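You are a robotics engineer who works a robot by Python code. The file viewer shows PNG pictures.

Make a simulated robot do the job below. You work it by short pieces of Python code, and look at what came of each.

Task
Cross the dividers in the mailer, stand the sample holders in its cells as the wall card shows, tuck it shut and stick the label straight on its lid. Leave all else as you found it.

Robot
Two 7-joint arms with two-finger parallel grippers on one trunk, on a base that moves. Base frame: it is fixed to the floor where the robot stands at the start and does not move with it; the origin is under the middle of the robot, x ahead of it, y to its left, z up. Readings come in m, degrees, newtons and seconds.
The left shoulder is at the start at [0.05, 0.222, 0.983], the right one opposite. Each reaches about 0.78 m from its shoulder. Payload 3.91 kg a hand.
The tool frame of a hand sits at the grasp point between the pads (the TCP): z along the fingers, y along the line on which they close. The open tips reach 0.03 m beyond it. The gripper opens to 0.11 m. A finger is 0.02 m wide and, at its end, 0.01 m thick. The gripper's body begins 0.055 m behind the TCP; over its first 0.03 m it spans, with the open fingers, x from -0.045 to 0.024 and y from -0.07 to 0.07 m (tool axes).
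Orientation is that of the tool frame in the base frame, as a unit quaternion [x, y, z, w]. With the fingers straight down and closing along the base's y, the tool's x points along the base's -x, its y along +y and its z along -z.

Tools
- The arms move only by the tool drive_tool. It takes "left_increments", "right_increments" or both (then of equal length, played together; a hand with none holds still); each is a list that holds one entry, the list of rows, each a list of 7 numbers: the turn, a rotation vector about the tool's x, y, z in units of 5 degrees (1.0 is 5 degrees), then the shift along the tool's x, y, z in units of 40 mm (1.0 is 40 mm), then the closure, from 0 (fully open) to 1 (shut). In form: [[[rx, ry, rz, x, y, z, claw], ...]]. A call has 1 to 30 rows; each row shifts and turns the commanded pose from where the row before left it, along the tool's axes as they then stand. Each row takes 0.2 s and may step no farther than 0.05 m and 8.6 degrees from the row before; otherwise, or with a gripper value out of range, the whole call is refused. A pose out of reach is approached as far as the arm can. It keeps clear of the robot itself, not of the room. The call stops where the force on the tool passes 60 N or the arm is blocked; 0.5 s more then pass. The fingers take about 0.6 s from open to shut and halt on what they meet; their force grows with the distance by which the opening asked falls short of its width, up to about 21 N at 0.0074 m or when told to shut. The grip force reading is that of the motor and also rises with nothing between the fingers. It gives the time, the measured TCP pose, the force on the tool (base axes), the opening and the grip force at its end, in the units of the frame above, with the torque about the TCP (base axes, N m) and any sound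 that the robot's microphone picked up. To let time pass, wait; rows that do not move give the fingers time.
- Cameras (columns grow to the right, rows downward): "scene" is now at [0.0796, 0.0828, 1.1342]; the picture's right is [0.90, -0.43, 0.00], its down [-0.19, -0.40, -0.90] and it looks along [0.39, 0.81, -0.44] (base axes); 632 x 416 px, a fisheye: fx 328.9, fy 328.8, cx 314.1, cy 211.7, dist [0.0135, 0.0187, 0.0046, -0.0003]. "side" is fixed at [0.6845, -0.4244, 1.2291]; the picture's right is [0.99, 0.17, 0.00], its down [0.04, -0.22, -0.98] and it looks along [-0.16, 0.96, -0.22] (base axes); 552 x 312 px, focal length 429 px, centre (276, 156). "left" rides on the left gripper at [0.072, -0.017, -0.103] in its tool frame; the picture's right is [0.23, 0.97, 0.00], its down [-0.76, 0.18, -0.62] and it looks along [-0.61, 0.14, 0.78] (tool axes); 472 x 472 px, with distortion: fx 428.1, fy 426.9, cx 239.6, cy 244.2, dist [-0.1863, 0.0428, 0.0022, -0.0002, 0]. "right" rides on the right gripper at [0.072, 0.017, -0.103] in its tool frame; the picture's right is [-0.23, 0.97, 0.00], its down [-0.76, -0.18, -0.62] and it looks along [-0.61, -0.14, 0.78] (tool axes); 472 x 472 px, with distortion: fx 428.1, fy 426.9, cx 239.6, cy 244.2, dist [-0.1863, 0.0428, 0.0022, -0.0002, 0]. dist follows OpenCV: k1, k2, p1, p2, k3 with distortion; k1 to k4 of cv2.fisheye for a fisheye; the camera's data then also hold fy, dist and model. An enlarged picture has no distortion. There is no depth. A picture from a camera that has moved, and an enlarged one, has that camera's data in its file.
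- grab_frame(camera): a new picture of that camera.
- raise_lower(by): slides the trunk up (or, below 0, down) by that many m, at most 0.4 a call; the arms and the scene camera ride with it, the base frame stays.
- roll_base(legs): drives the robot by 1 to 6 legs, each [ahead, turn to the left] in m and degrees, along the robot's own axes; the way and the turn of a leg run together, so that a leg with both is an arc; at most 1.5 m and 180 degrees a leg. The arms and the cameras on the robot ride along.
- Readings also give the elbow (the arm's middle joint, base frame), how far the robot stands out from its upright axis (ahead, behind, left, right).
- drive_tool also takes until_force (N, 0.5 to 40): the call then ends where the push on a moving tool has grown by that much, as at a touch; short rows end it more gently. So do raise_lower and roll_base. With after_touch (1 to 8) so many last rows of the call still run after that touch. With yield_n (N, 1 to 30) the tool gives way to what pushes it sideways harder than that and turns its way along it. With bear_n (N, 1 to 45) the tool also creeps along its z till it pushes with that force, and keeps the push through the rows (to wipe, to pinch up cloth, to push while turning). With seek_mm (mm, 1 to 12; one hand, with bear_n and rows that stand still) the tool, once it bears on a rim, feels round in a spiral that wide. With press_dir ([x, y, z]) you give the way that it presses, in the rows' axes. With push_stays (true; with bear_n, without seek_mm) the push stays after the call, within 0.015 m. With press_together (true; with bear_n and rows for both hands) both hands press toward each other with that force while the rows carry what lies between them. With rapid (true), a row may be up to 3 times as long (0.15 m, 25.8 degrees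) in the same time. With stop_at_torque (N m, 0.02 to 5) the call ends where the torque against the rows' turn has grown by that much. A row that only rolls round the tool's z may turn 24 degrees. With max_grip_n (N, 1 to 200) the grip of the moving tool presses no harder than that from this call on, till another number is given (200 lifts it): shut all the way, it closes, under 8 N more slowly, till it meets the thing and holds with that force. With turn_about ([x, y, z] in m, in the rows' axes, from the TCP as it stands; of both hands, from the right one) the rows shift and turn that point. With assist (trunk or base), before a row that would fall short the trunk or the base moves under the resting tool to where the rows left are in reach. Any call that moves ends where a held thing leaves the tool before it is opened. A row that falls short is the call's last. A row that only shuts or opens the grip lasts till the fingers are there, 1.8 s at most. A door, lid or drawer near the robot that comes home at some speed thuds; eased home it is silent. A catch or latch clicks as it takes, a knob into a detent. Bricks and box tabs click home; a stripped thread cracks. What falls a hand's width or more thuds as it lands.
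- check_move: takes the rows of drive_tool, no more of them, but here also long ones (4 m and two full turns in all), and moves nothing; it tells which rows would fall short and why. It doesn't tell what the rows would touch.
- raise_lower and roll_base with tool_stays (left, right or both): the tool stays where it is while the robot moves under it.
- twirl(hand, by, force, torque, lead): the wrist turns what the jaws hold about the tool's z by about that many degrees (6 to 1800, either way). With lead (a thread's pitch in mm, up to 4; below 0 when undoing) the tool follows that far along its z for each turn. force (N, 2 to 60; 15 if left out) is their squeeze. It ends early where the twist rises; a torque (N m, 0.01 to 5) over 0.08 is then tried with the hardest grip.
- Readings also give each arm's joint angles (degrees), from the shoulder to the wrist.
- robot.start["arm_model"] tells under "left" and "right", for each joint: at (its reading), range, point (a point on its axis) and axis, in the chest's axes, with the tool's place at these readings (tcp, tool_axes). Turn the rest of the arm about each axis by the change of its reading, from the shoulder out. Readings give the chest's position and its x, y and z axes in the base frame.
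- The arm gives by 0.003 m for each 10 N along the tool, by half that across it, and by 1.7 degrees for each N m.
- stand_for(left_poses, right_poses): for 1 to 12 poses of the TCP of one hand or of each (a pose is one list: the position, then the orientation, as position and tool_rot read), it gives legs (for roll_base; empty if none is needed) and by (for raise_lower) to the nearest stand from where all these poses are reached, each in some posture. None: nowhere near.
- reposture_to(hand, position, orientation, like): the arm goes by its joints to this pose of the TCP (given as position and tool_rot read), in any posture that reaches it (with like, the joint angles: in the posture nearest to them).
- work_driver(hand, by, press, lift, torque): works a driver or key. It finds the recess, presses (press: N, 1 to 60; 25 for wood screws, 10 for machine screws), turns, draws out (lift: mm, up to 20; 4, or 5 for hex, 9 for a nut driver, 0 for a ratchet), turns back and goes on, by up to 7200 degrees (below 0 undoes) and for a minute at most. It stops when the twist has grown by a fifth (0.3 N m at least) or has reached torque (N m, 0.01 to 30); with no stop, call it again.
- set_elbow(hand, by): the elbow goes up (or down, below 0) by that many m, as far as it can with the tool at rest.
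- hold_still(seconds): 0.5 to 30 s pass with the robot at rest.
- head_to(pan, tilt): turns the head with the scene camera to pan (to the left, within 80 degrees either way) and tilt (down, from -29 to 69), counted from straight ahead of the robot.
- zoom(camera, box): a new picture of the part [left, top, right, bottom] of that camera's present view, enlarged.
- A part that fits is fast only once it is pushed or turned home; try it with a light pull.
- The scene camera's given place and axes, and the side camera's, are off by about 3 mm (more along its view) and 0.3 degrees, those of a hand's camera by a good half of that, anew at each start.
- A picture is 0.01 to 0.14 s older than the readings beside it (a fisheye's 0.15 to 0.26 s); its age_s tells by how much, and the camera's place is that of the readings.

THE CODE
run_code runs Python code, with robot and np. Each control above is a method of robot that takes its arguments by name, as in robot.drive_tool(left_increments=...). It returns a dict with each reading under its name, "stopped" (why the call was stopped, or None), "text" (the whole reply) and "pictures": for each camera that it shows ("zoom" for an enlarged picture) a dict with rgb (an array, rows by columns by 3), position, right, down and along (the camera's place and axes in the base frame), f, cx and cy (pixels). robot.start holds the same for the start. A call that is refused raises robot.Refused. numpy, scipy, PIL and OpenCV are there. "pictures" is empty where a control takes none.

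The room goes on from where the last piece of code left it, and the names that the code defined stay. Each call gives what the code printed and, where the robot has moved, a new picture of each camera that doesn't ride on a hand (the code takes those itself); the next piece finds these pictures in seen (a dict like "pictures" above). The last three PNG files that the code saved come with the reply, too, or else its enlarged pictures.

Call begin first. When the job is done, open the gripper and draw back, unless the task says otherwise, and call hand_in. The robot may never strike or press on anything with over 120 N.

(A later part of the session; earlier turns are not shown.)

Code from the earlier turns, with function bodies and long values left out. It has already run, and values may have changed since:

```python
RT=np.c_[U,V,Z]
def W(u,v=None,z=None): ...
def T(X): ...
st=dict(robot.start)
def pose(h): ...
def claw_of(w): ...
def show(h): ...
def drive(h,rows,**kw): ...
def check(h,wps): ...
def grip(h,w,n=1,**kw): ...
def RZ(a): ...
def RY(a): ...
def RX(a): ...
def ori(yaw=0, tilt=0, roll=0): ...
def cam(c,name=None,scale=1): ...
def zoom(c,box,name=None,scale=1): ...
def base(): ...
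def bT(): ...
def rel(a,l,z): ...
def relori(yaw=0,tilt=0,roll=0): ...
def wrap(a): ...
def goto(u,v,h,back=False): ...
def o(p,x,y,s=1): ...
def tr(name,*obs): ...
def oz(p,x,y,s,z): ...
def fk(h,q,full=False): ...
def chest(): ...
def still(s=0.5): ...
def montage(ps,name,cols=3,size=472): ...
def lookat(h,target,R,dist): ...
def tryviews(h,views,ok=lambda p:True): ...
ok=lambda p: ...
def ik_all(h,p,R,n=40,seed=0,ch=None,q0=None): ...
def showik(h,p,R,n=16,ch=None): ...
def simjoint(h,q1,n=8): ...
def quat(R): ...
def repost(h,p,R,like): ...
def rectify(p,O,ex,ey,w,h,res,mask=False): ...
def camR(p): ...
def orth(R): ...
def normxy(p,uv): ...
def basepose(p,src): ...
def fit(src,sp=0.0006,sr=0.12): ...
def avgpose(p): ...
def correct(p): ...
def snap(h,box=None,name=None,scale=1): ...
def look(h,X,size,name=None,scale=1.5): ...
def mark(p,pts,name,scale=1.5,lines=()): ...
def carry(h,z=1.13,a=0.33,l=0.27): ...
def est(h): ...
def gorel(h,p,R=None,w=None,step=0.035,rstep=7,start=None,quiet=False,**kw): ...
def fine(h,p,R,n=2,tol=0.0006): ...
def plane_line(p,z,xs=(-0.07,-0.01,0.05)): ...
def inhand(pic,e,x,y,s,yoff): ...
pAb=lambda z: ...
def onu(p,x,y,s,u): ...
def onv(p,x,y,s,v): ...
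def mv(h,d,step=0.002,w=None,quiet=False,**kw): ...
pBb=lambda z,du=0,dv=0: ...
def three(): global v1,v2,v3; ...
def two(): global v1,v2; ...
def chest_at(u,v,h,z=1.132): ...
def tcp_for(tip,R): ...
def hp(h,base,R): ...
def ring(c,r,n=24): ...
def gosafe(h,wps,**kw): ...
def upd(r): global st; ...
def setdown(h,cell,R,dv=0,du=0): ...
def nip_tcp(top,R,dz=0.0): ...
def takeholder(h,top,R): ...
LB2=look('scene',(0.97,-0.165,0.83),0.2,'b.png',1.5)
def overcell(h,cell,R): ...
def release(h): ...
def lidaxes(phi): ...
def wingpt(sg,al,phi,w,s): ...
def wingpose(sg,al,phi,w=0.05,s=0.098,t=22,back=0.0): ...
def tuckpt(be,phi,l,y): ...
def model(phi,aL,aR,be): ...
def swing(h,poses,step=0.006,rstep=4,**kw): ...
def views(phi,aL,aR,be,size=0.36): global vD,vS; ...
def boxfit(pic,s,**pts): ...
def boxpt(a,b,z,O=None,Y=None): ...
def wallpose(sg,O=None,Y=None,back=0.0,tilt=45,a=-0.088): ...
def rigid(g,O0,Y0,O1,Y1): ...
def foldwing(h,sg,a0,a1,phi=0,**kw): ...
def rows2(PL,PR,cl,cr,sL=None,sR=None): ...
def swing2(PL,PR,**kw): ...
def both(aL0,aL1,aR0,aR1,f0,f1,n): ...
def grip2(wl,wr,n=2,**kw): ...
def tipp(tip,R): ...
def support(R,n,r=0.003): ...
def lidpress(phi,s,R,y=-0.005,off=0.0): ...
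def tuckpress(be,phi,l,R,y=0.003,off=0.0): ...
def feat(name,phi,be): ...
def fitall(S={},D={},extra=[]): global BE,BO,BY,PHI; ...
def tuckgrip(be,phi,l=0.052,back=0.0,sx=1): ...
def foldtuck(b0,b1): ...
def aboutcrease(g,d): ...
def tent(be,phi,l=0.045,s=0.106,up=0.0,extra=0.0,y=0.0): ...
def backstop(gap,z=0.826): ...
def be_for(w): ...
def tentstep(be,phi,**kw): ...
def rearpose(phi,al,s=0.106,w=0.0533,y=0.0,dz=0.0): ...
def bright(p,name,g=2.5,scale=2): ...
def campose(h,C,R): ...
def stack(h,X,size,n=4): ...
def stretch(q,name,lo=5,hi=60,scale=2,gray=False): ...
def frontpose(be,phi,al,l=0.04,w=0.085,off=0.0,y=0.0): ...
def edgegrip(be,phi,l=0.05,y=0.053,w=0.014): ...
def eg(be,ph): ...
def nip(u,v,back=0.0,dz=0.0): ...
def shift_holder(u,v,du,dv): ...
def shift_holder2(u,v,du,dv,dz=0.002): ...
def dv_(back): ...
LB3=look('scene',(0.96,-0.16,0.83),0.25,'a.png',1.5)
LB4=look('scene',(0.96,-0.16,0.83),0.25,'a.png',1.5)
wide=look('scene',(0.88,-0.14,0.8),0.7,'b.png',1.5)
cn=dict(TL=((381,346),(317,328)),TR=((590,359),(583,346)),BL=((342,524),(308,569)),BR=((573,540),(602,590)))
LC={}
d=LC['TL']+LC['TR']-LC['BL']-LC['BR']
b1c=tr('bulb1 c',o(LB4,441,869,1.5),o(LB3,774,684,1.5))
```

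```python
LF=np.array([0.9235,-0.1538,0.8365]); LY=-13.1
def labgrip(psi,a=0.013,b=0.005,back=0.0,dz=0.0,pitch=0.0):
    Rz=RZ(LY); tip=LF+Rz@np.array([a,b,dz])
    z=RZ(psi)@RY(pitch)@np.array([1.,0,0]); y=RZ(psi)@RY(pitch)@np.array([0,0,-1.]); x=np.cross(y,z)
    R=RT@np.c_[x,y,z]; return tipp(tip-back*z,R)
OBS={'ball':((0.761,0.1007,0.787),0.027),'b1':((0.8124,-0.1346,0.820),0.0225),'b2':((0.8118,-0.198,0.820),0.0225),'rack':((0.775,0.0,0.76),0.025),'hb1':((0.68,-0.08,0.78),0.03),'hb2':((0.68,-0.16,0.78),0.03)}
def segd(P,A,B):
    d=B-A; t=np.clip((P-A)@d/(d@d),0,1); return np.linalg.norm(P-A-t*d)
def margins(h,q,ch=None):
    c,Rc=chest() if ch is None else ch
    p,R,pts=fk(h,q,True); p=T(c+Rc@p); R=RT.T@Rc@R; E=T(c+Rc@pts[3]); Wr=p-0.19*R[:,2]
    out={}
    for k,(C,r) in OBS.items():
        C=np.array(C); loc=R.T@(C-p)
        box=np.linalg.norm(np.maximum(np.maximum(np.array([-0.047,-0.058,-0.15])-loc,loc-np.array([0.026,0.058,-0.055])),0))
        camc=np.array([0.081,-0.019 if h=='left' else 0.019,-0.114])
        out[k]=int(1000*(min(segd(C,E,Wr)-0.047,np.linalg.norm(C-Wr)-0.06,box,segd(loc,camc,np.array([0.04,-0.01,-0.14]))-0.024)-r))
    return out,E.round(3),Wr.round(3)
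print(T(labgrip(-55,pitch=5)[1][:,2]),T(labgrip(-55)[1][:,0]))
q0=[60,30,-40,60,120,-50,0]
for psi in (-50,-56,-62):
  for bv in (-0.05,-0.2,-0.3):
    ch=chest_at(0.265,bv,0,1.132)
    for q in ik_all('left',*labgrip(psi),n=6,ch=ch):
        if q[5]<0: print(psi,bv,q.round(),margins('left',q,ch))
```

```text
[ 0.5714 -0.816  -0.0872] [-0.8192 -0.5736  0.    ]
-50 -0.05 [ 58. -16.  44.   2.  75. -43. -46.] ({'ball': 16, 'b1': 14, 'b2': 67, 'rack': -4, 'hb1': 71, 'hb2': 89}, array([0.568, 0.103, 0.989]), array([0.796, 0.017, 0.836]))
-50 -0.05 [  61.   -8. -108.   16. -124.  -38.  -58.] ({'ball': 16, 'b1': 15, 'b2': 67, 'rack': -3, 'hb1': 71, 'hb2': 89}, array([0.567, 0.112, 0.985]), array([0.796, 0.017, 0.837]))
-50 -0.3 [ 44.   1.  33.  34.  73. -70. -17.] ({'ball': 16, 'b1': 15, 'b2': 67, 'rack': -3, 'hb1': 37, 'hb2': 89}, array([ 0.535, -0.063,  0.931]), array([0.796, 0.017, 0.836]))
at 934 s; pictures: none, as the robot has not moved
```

```python
def labgrip(psi,tilt,a=0.013,b=0.006,back=0.0,dz=0.0):
    Rz=RZ(LY); tip=LF+Rz@np.array([a,b,dz])
    z=RZ(psi-LY)@np.array([1.,0,0]); y=np.array([0,0,-1.]); x=np.cross(y,z)
    Rt_=Rz@RY(tilt)@np.c_[x,y,z]; return tipp(tip-back*Rt_[:,2],RT@Rt_)
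print(T(labgrip(-50,10)[1][:,2]))
for psi,tilt in ((-46,8),(-50,8),(-46,12),(-42,12),(-50,12)):
  for bv,cz in ((-0.15,1.13),(-0.27,1.13),(-0.15,1.07)):
    ch=chest_at(0.268,bv,0,cz)
    for q in ik_all('left',*labgrip(psi,tilt),ch=ch,q0=[50,10,-30,45,130,-55,-30]):
        print(psi,tilt,bv,cz,q.round(),margins('left',q,ch))
```

```text
[ 0.631  -0.7633 -0.1389]
-46 8 -0.15 1.13 [ 39.   7. -32.  52. 111. -26.   5.] ({'ball': 35, 'b1': 25, 'b2': 67, 'rack': 18, 'hb1': 70, 'hb2': 99}, array([0.516, 0.097, 0.909]), array([0.786, 0.007, 0.862]))
-46 8 -0.27 1.13 [ 36.  16. -20.  53. 110. -40.   4.] ({'ball': 35, 'b1': 25, 'b2': 67, 'rack': 18, 'hb1': 58, 'hb2': 99}, array([0.502, 0.027, 0.908]), array([0.786, 0.007, 0.862]))
-46 8 -0.15 1.07 [ 41.  12. -37.  65.  94. -23.  32.] ({'ball': 32, 'b1': 25, 'b2': 67, 'rack': 18, 'hb1': 70, 'hb2': 99}, array([0.522, 0.123, 0.859]), array([0.786, 0.007, 0.862]))
-50 8 -0.15 1.13 [ 41.   6. -29.  47. 112. -33.   1.] ({'ball': 30, 'b1': 28, 'b2': 75, 'rack': 19, 'hb1': 80, 'hb2': 105}, array([0.525, 0.093, 0.916]), array([0.798, 0.017, 0.861]))
-50 8 -0.27 1.13 [ 39.  14. -18.  46. 110. -48.   1.] ({'ball': 30, 'b1': 28, 'b2': 75, 'rack': 19, 'hb1': 64, 'hb2': 105}, array([0.514, 0.021, 0.916]), array([0.798, 0.017, 0.861]))
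-50 8 -0.15 1.07 [ 41.  10. -31.  60.  98. -31.  23.] ({'ball': 25, 'b1': 28, 'b2': 75, 'rack': 19, 'hb1': 76, 'hb2': 105}, array([0.525, 0.113, 0.86 ]), array([0.798, 0.017, 0.861]))
-46 12 -0.15 1.13 [ 40.   9. -37.  54. 105. -24.  18.] ({'ball': 44, 'b1': 26, 'b2': 71, 'rack': 30, 'hb1': 78, 'hb2': 108}, array([0.522, 0.108, 0.915]), array([0.789, 0.006, 0.875]))
-46 12 -0.27 1.13 [ 37.  18. -24.  55. 107. -39.  13.] ({'ball': 44, 'b1': 26, 'b2': 71, 'rack': 30, 'hb1': 67, 'hb2': 108}, array([0.504, 0.037, 0.913]), array([0.789, 0.006, 0.875]))
-46 12 -0.15 1.07 [ 44.  15. -42.  66.  88. -23.  45.] ({'ball': 38, 'b1': 26, 'b2': 71, 'rack': 30, 'hb1': 78, 'hb2': 108}, array([0.53 , 0.135, 0.87 ]), array([0.789, 0.006, 0.875]))
-42 12 -0.15 1.13 [ 39.  10. -39.  58.  96. -18.  28.] ({'ball': 52, 'b1': 20, 'b2': 64, 'rack': 31, 'hb1': 66, 'hb2': 102}, array([0.516, 0.112, 0.911]), array([ 0.778, -0.005,  0.877]))
-42 12 -0.27 1.13 [ 34.  19. -25.  60. 102. -33.  18.] ({'ball': 52, 'b1': 20, 'b2': 64, 'rack': 31, 'hb1': 60, 'hb2': 102}, array([0.494, 0.039, 0.905]), array([ 0.778, -0.005,  0.877]))
-42 12 -0.15 1.07 [ 49.  20. -56.  69.  75. -12.  69.] ({'ball': 46, 'b1': 20, 'b2': 64, 'rack': 31, 'hb1': 66, 'hb2': 102}, array([0.54 , 0.158, 0.89 ]), array([ 0.778, -0.005,  0.877]))
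-50 12 -0.15 1.13 [ 42.   8. -34.  49. 109. -31.  12.] ({'ball': 39, 'b1': 33, 'b2': 79, 'rack': 31, 'hb1': 89, 'hb2': 114}, array([0.528, 0.102, 0.92 ]), array([0.8  , 0.017, 0.873]))
-50 12 -0.27 1.13 [ 39.  16. -20.  49. 107. -46.   9.] ({'ball': 39, 'b1': 33, 'b2': 79, 'rack': 31, 'hb1': 72, 'hb2': 114}, array([0.515, 0.028, 0.919]), array([0.8  , 0.017, 0.873]))
-50 12 -0.15 1.07 [ 43.  12. -35.  62.  94. -30.  34.] ({'ball': 32, 'b1': 33, 'b2': 79, 'rack': 31, 'hb1': 85, 'hb2': 114}, array([0.531, 0.123, 0.868]), array([0.8  , 0.017, 0.873]))
at 934 s; pictures: none, as the robot has not moved
```

```python
upd(robot.head_to(pan=-60,tilt=5)); a=snap('scene',None); mark(a,[(0.509,-0.625,1.226)],'a.png',1.6)
upd(robot.head_to(pan=-25,tilt=62)); b=snap('scene',None,'b.png',1.6)
```

```text
at 937 s; pictures: scene, side, a.png, b.png
```

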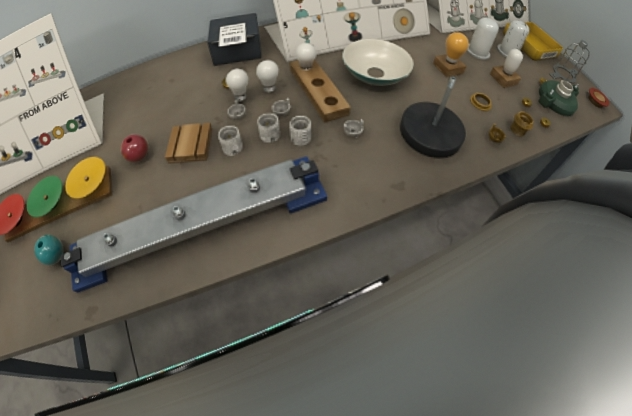

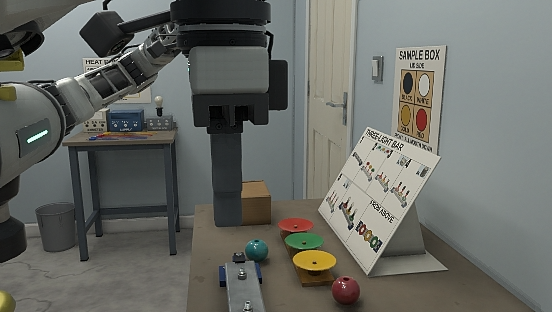

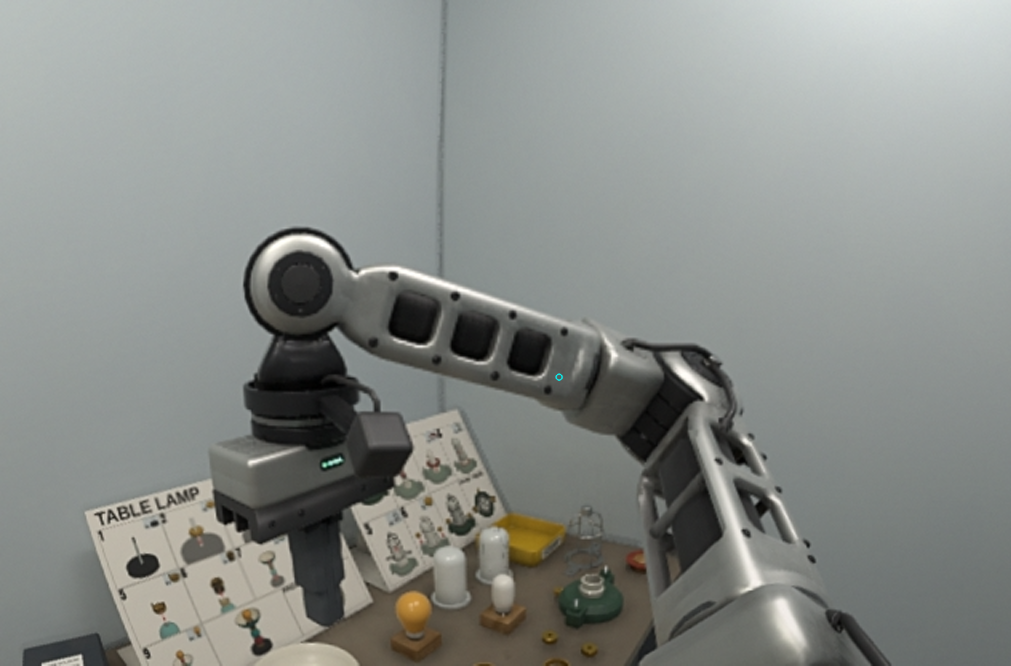

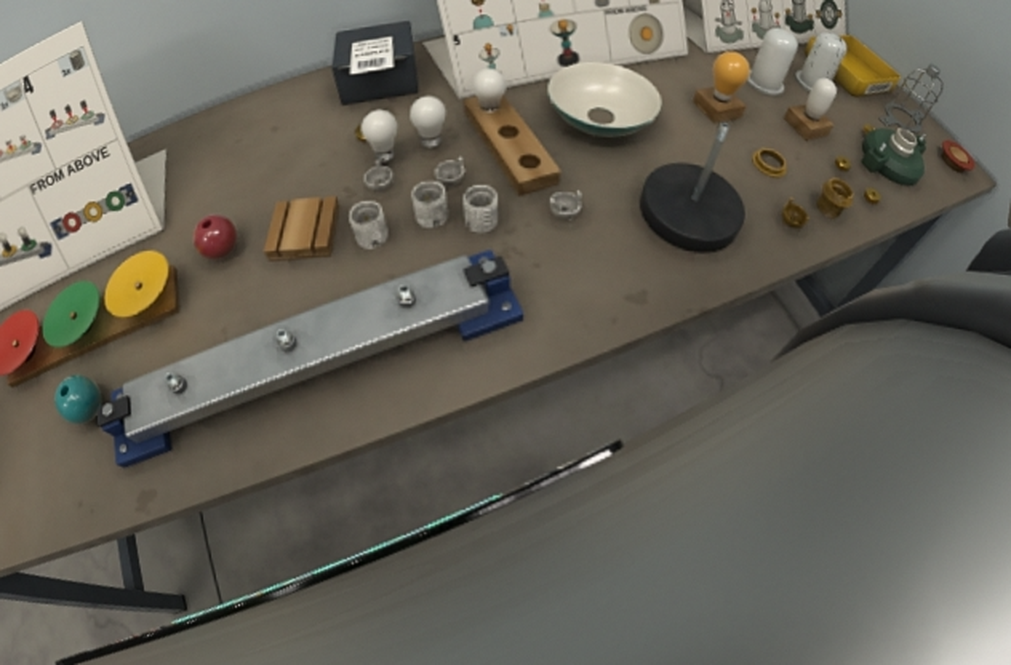

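```python
upd(robot.head_to(pan=0,tilt=35))
upd(robot.roll_base(legs=[[-0.1,0]])); base()
goto(0.08,-0.18,0)
u0,v0,h0=bT(); upd(robot.roll_base(legs=[[float(0.266-u0),0]],until_force=None) if False else robot.roll_base(legs=[[float(0.266-u0),0]])); base()
PSI,TL_=-48,10
g_hi=labgrip(PSI,TL_,back=0.04,dz=0.12); g_pre=labgrip(PSI,TL_,back=0.04); g_in=labgrip(PSI,TL_)
print(T(g_hi[0]),T(g_pre[0]),T(g_in[0])); show('left')
wl=[(W((0.72,0.06,1.08)),ori(-25,35),claw_of(0.016)),g_hi]
print(check('left',wl)); print(check('left',wl+[g_pre,g_in]))
LB5=look('scene',(0.96,-0.16,0.83),0.2,'a.png',1.5)
```

```text
base T [ 0.0796 -0.0528] hd 2.3000000000000007 chest z 1.1312 out [0.378, 0.293, 0.547, 0.548]
legs [[0.0, -92.098], [0.127, 0.0], [0.0, 89.798]] took 9.2
base T [ 0.0824 -0.1802] hd -2.1000000000000014 chest z 1.1311 out [0.379, 0.293, 0.547, 0.548]
base T [ 0.2625 -0.1866] hd -2.3000000000000007 chest z 1.1303 out [0.378, 0.293, 0.547, 0.548]
[ 0.8915 -0.0991  0.9665] [ 0.8915 -0.0991  0.8465] [ 0.9178 -0.1287  0.8408]
left T [0.6028 0.0682 1.1295] zT [-0.006 -0.001 -1.   ] yT [ 0.035  0.999 -0.001] w 0.0498 gf 0.1 F(T) [-0.1  1.1 -0.1] q [ 115.   64.  -79.  117.  117. -114.   60.]
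every row is in reach
every row is in reach
at 951 s; pictures: scene, side, a.png
```

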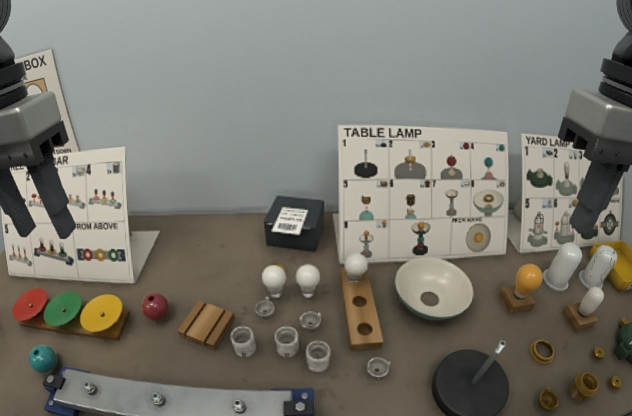

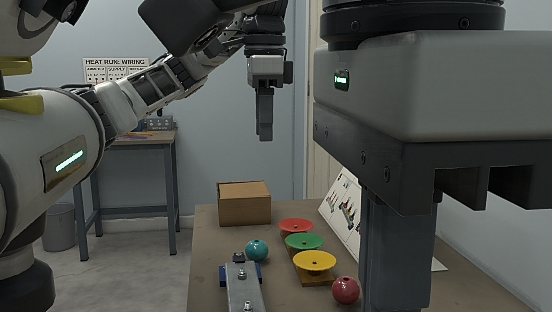

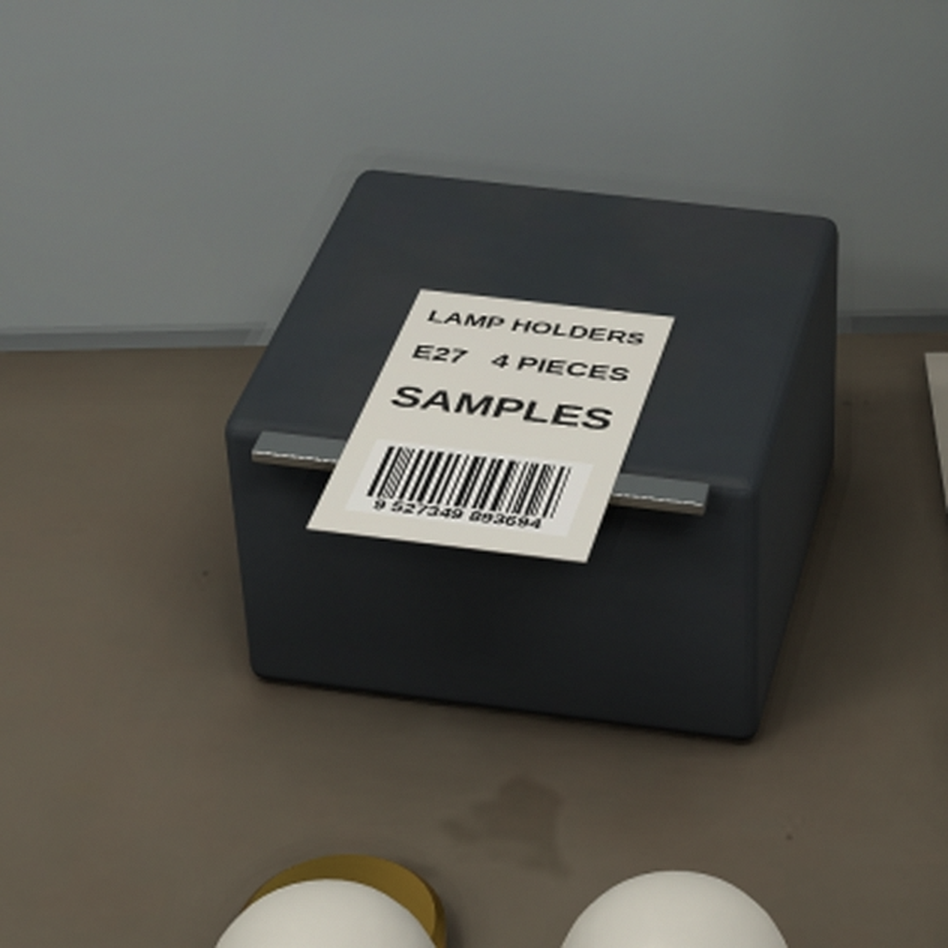

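```python
for k,(x,y) in dict(TL=(420,290),TR=(675,317),BL=(306,528),BR=(587,563)).items(): print(k,oz(LB5,x,y,1.5,0.8365).round(4))
p,R=pose('right'); gosafe('right',[(p+W((0.07,-0.07,0.0)),R)])
gosafe('left',wl,step=0.03,rstep=7); still()
print('elbow',T(st['left_elbow']),margins('left',st['left_joint angles']))
for g in (g_pre,g_in):
    for q in ik_all('left',*g,q0=st['left_joint angles']): print(q.round(),margins('left',q))
kL=snap('left'); mark(kL,list(LC.values()),'c.png',2)
```

```text
TL [ 1.0193 -0.1471  0.8365]
TR [ 1.006  -0.2054  0.8365]
BL [ 0.932  -0.1266  0.8365]
BR [ 0.918  -0.185   0.8365]
right T [ 0.654  -0.541   1.1321] zT [ 0.002 -0.002 -1.   ] yT [ 0.035  0.999 -0.002] w 0.0 gf 16.6 F(T) [-0.1  0.3 -0.1] q [ 126.   63. -100.   96.  109. -110.   35.]
left T [ 0.8899 -0.0984  0.9674] zT [ 0.658 -0.739 -0.144] yT [-0.172  0.038 -0.984] w 0.016 gf 0.1 F(T) [ 0.5  0.5 -0.4] q [ 56.  41. -64.  83. 118. -12.  42.]
elbow [0.5284 0.2068 1.0076] ({'ball': 128, 'b1': 94, 'b2': 137, 'rack': 143, 'hb1': 158, 'hb2': 187}, array([0.528, 0.207, 1.008]), array([0.764, 0.042, 0.994]))
[ 36.  25. -40.  65. 123. -26.   9.] ({'ball': 17, 'b1': 40, 'b2': 102, 'rack': 25, 'hb1': 82, 'hb2': 109}, array([0.499, 0.139, 0.918]), array([0.767, 0.042, 0.874]))
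[ 40.  15. -35.  53. 118. -29.   6.] ({'ball': 37, 'b1': 30, 'b2': 73, 'rack': 24, 'hb1': 80, 'hb2': 106}, array([0.521, 0.093, 0.92 ]), array([0.793, 0.012, 0.868]))
at 957 s; pictures: scene, side, c.png
```

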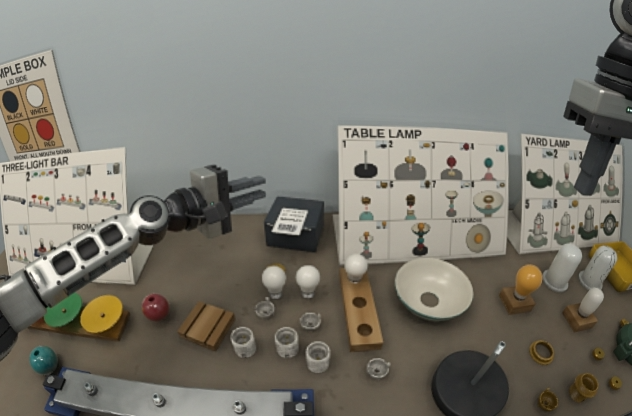

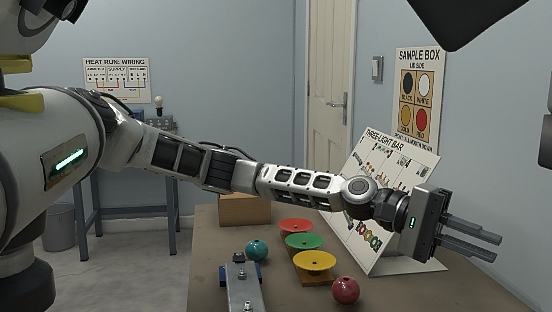

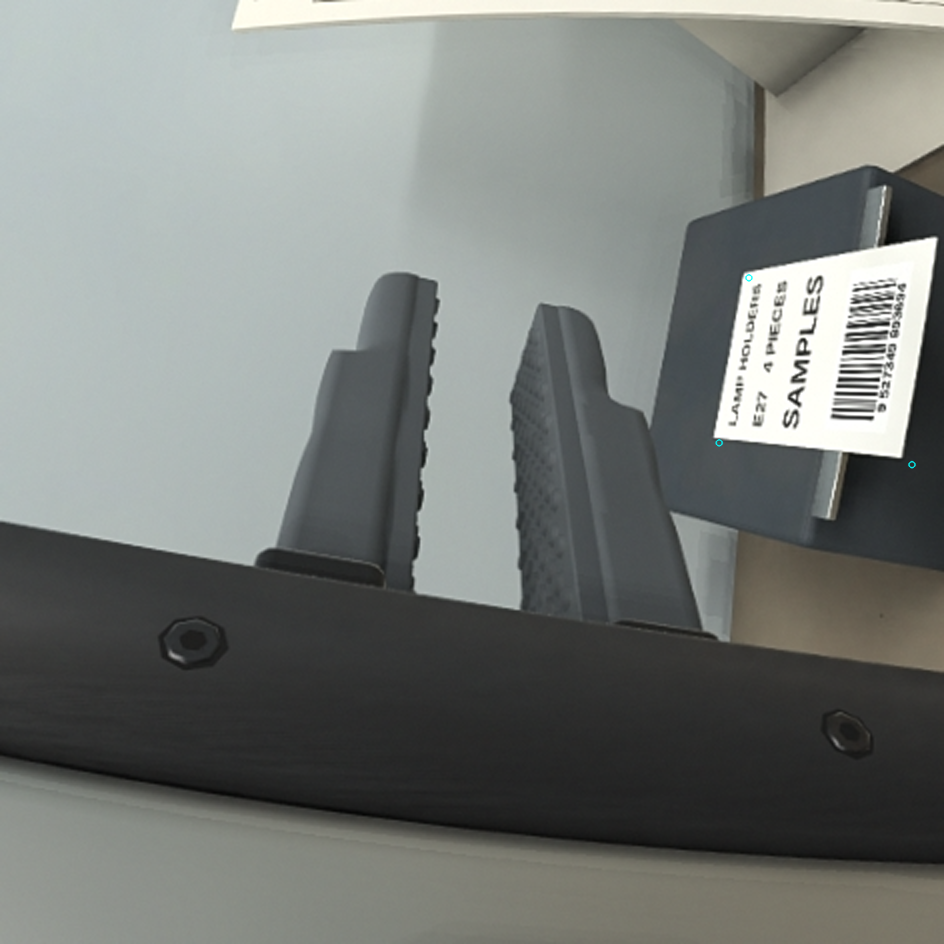

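```python
for k,(x,y),(x2,y2) in (('TL',(420,290),(715,437)),('TR',(675,317),(743,272)),('BL',(306,528),(903,458)),('BR',(587,563),(938,238))):
    LC[k]=tr(k,o(LB5,x,y,1.5),o(kL,x2,y2,2))
LF=(LC['BL']+LC['BR'])/2; print(LF)
r=swing('left',[labgrip(PSI,TL_,back=0.031,dz=0.04)],step=0.012,until_force=None) if False else swing('left',[labgrip(PSI,TL_,back=0.031,dz=0.04)],step=0.012)
print('elbow',T(st['left_elbow']),margins('left',st['left_joint angles']))
kL=snap('left'); mark(kL,list(LC.values()),'c.png',2)
v2=look('side',(0.78,0.03,0.85),0.4,'b.png',2)
```

```text
TL [ 1.0194 -0.1471  0.8368] err mm [0.3 0.3]
TR [ 1.0066 -0.2054  0.8368] err mm [0.6 0.6]
BL [ 0.9334 -0.1266  0.8357] err mm [0.3 0.3]
BR [ 0.9208 -0.1851  0.8348] err mm [0.4 0.4]
[ 0.9271 -0.1558  0.8352]
left T [ 0.9027 -0.1072  0.8835] zT [ 0.656 -0.74  -0.146] yT [-0.171  0.043 -0.984] w 0.016 gf 0.2 F(T) [ 0.7 -0.1  0.1] q [ 43.  28. -48.  68. 123. -21.  18.]
   F [ 0.57 -0.07 -0.04] Tq [ 0.003 -0.022  0.01 ]
elbow [0.5202 0.1497 0.9433] ({'ball': 55, 'b1': 37, 'b2': 96, 'rack': 65, 'hb1': 106, 'hb2': 137}, array([0.517, 0.152, 0.942]), array([0.778, 0.032, 0.911]))
at 959 s; pictures: scene, side, c.png, b.png
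```

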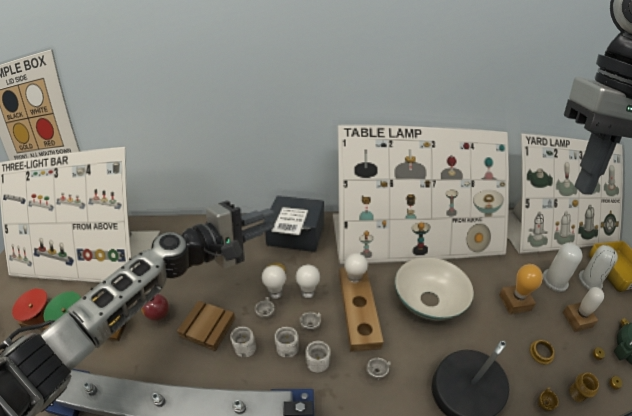

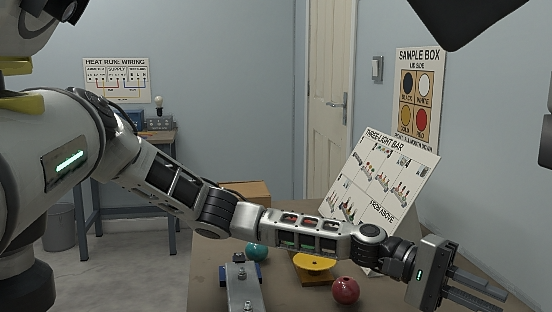

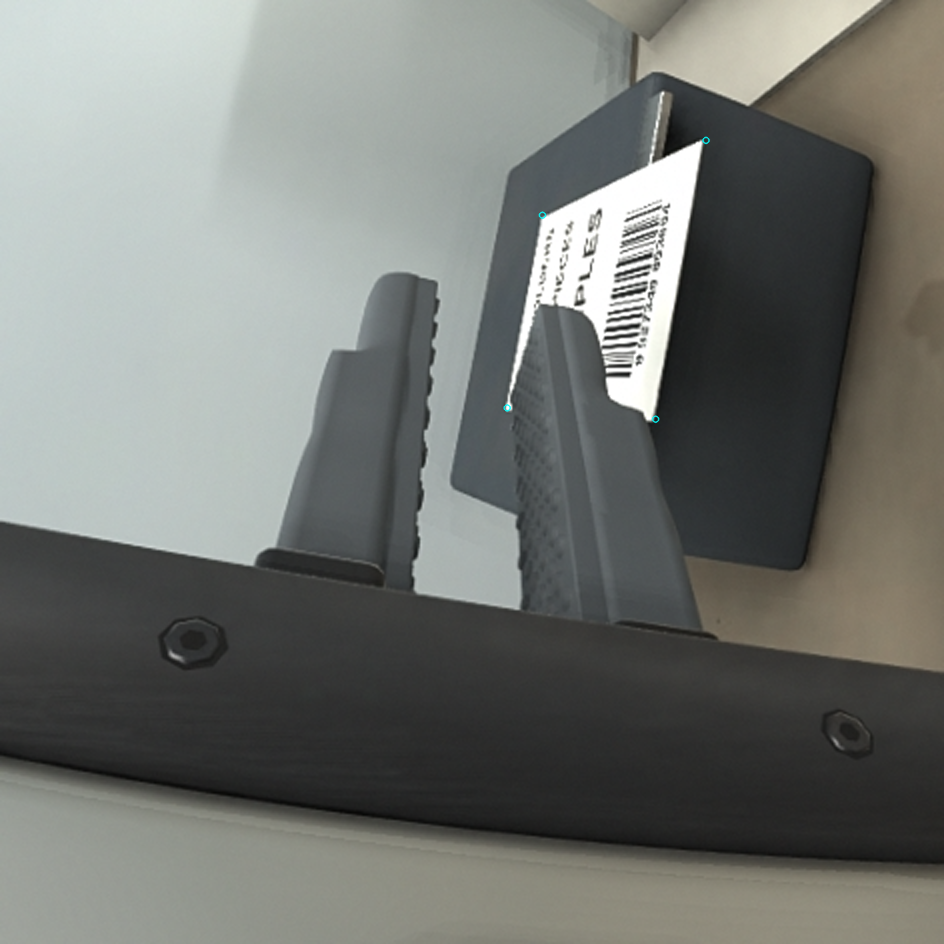

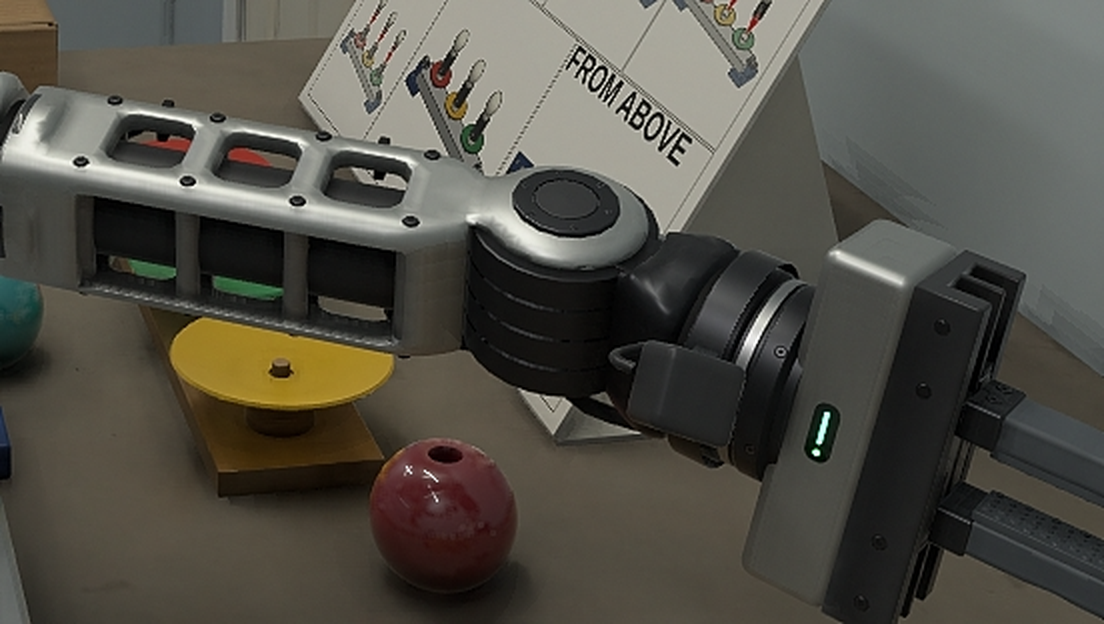

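```python
LF=np.array([0.9262,-0.1558,0.836])
r=swing('left',[labgrip(PSI,TL_,back=0.031,dz=0.0)],step=0.006,until_force=3)
print('elbow',T(st['left_elbow']),margins('left',st['left_joint angles']))
kL=look('left',LF,0.1); mark(kL,[LF+RZ(LY)@np.array([0,b,0]) for b in (-0.03,0,0.03)],'c.png',2)
sL=look('scene',(0.88,-0.11,0.83),0.3,'a.png',1.5)
```

```text
left T [ 0.8998 -0.1095  0.8451] zT [ 0.658 -0.741 -0.137] yT [-0.162  0.039 -0.986] w 0.016 gf 0.0 F(T) [ 0.2 -0.7  0.5] q [ 38.  23. -41.  62. 124. -26.   7.]
   F [-0.12 -0.07 -0.09] Tq [-0.007 -0.019 -0.03 ]
elbow [0.5063 0.1303 0.9189] ({'ball': 23, 'b1': 35, 'b2': 95, 'rack': 26, 'hb1': 83, 'hb2': 107}, array([0.507, 0.129, 0.92 ]), array([0.775, 0.032, 0.872]))
at 962 s; pictures: scene, side, c.png, a.png
```

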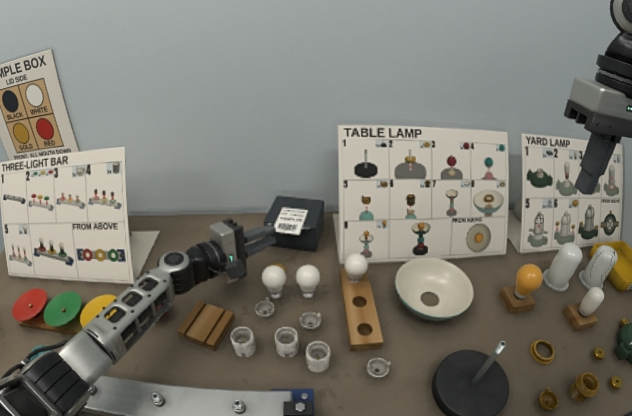

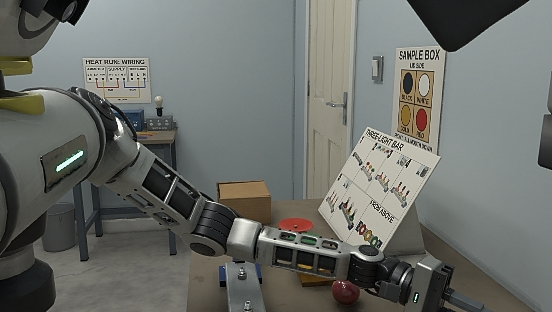

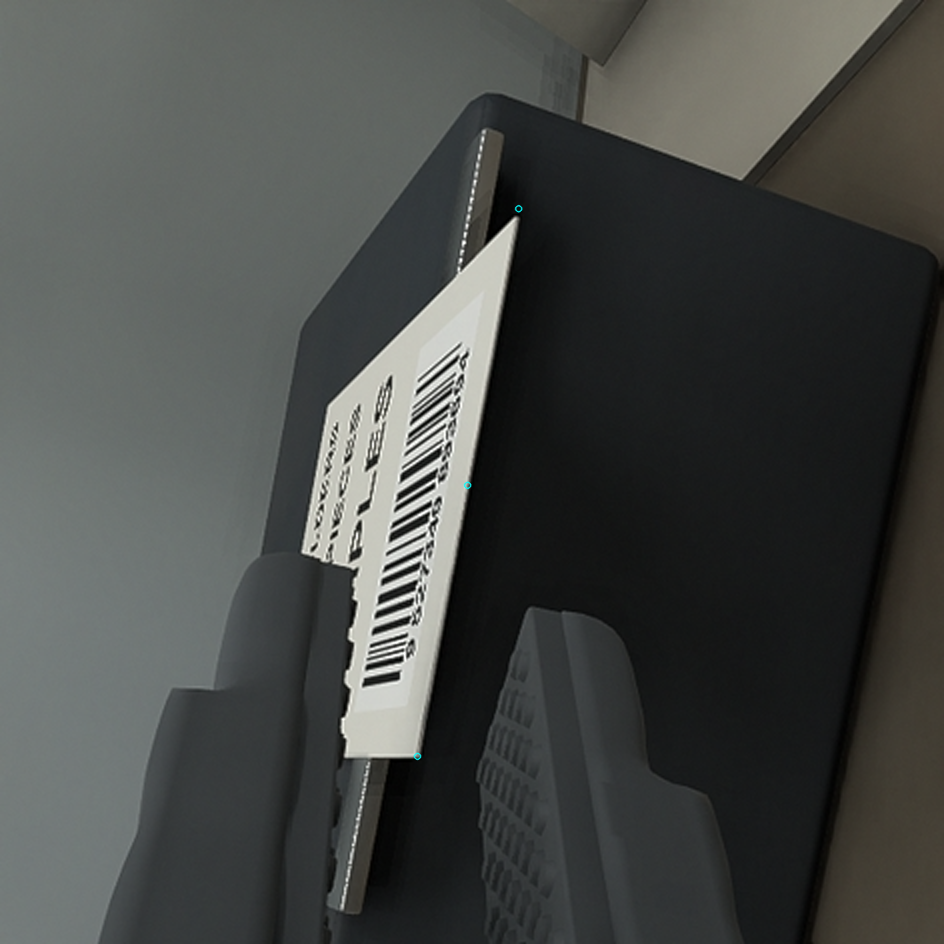

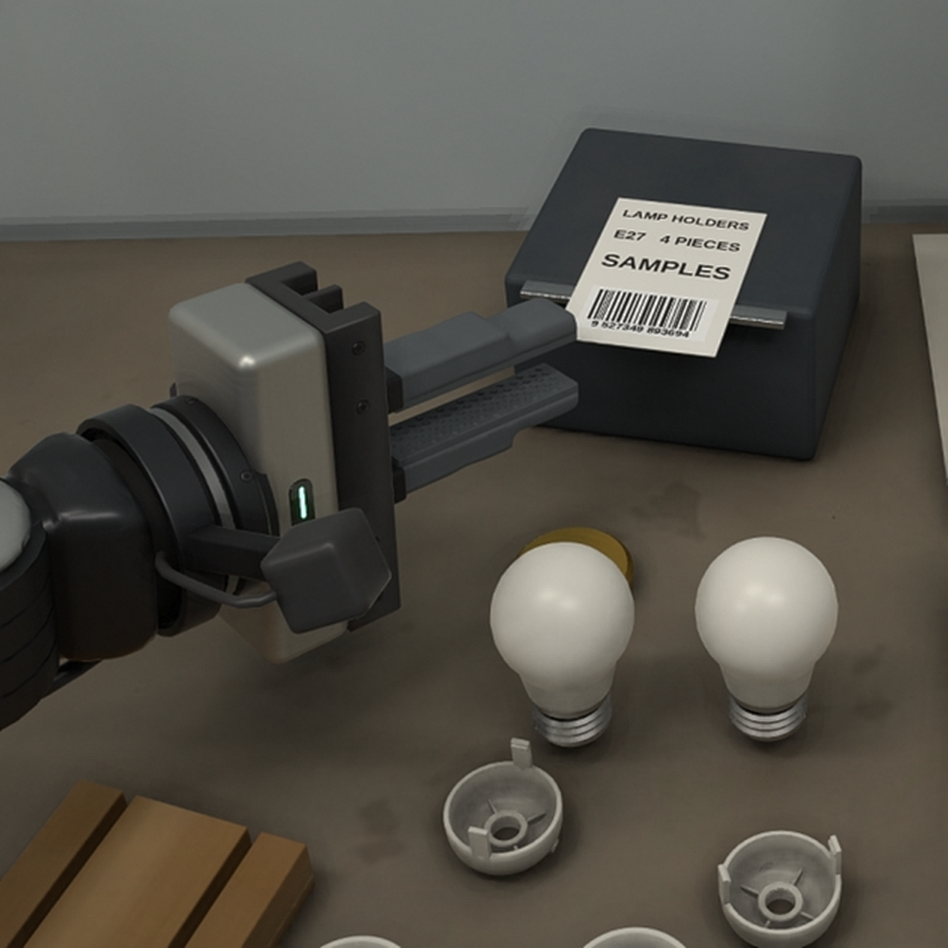

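```python
TL_=7
r=swing('left',[labgrip(PSI,9,back=0.015,dz=0.0005),labgrip(PSI,TL_,back=0.0,dz=0.0005)],step=0.003,rstep=1,until_force=2.5)
print('elbow',T(st['left_elbow']),margins('left',st['left_joint angles']))
kL=look('left',LF,0.1); mark(kL,[LF+RZ(LY)@np.array([0,b,0]) for b in (-0.03,0,0.03)],'c.png',2)
sL=look('scene',(0.91,-0.14,0.83),0.2,'a.png',1.5)
```

```text
left T [ 0.9204 -0.1304  0.8406] zT [ 0.662 -0.742 -0.102] yT [-0.121  0.029 -0.992] w 0.016 gf 0.1 F(T) [-0.1  0.8  0.1] q [ 40.  14. -35.  50. 126. -30.  -3.]
   F [-0.22  0.11 -0.06] Tq [-0.038 -0.019 -0.01 ]
elbow [0.5253 0.0874 0.9215] ({'ball': 33, 'b1': 24, 'b2': 69, 'rack': 17, 'hb1': 75, 'hb2': 102}, array([0.523, 0.089, 0.92 ]), array([0.795, 0.011, 0.86 ]))
at 965 s; pictures: scene, side, c.png, a.png
```

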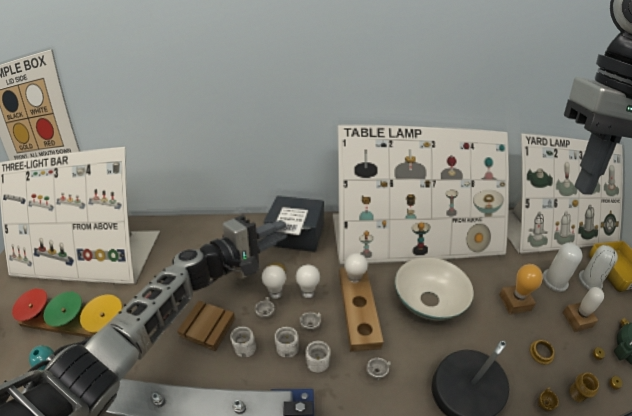

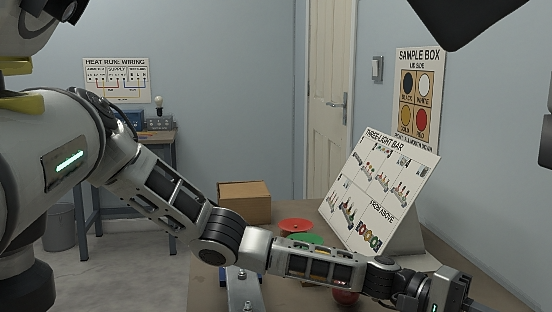

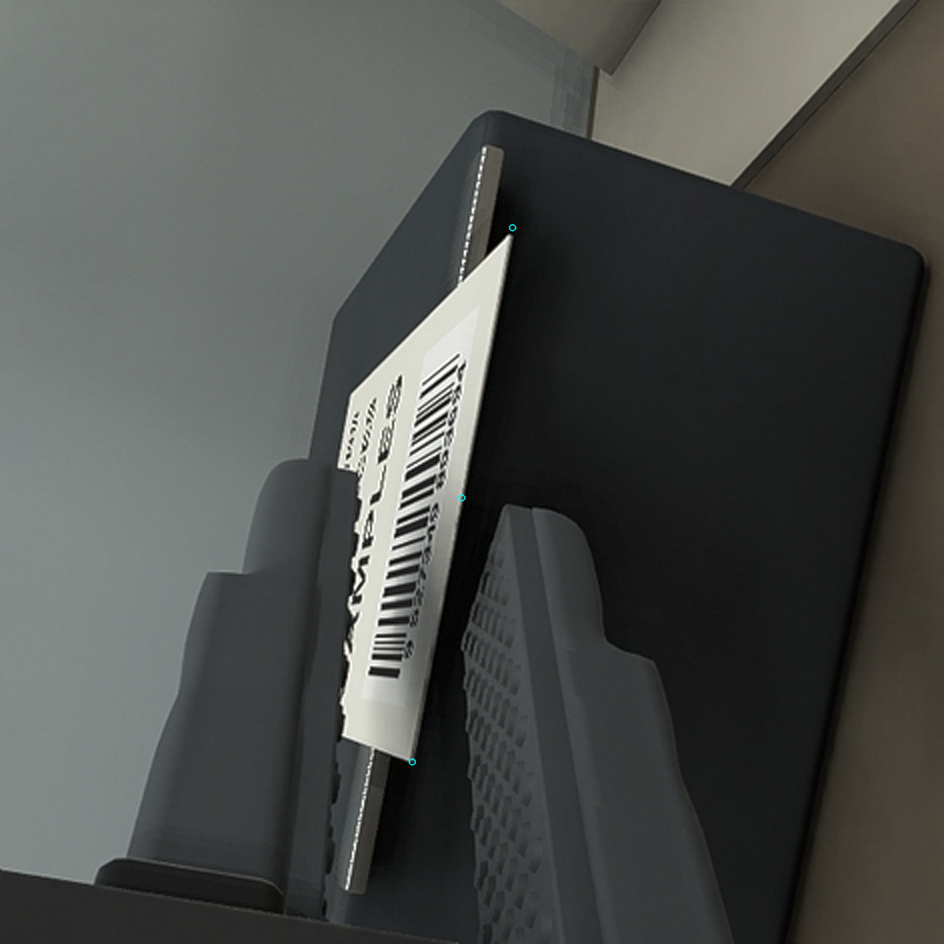

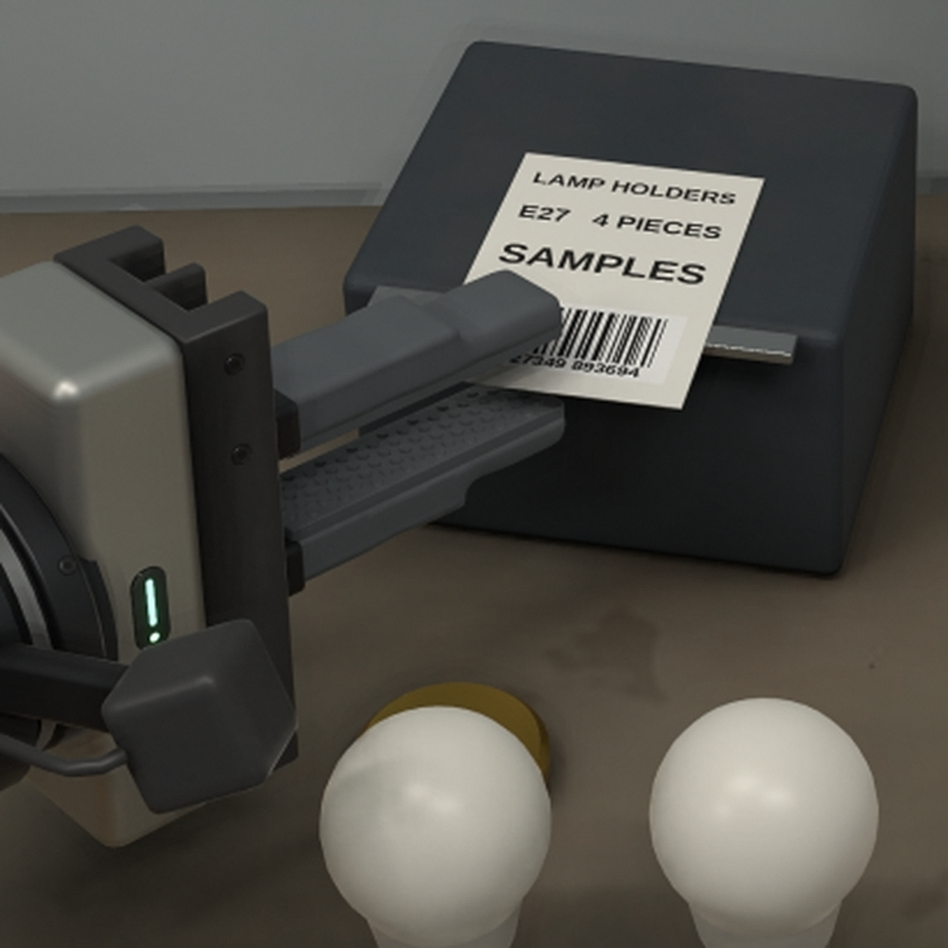

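```python
grip('left',0.008,2); grip('left',0.004,2)
r=drive('left',[[0,0,0,0,0,0,1.0]]); still(); show('left'); print(T(st['left_mean force']).round(2),T(st['left_torque']).round(3))
kL=look('left',LF,0.1,'c.png',2)
sL=look('scene',(0.95,-0.15,0.83),0.2,'a.png',1.5)
```

```text
left T [ 0.9204 -0.1303  0.8406] zT [ 0.662 -0.742 -0.102] yT [-0.121  0.029 -0.992] w 0.0079 gf 0.1 F(T) [ 0.2  0.5 -0.4] q [ 40.  14. -35.  50. 126. -30.  -3.]
left T [ 0.9204 -0.1303  0.8406] zT [ 0.662 -0.742 -0.102] yT [-0.121  0.029 -0.992] w 0.0037 gf 0.0 F(T) [0.  0.  0.7] q [ 40.  14. -35.  50. 126. -30.  -3.]
left T [ 0.9207 -0.1296  0.8435] zT [ 0.663 -0.743 -0.089] yT [-0.108  0.023 -0.994] w 0.0002 gf 20.1 F(T) [-0.1  1.   3.4] q [ 40.  14. -35.  50. 126. -30.  -4.]
[-0.17 -0.03  2.72] [-0.133 -0.293  0.04 ]
at 968 s; pictures: scene, side, c.png, a.png
```

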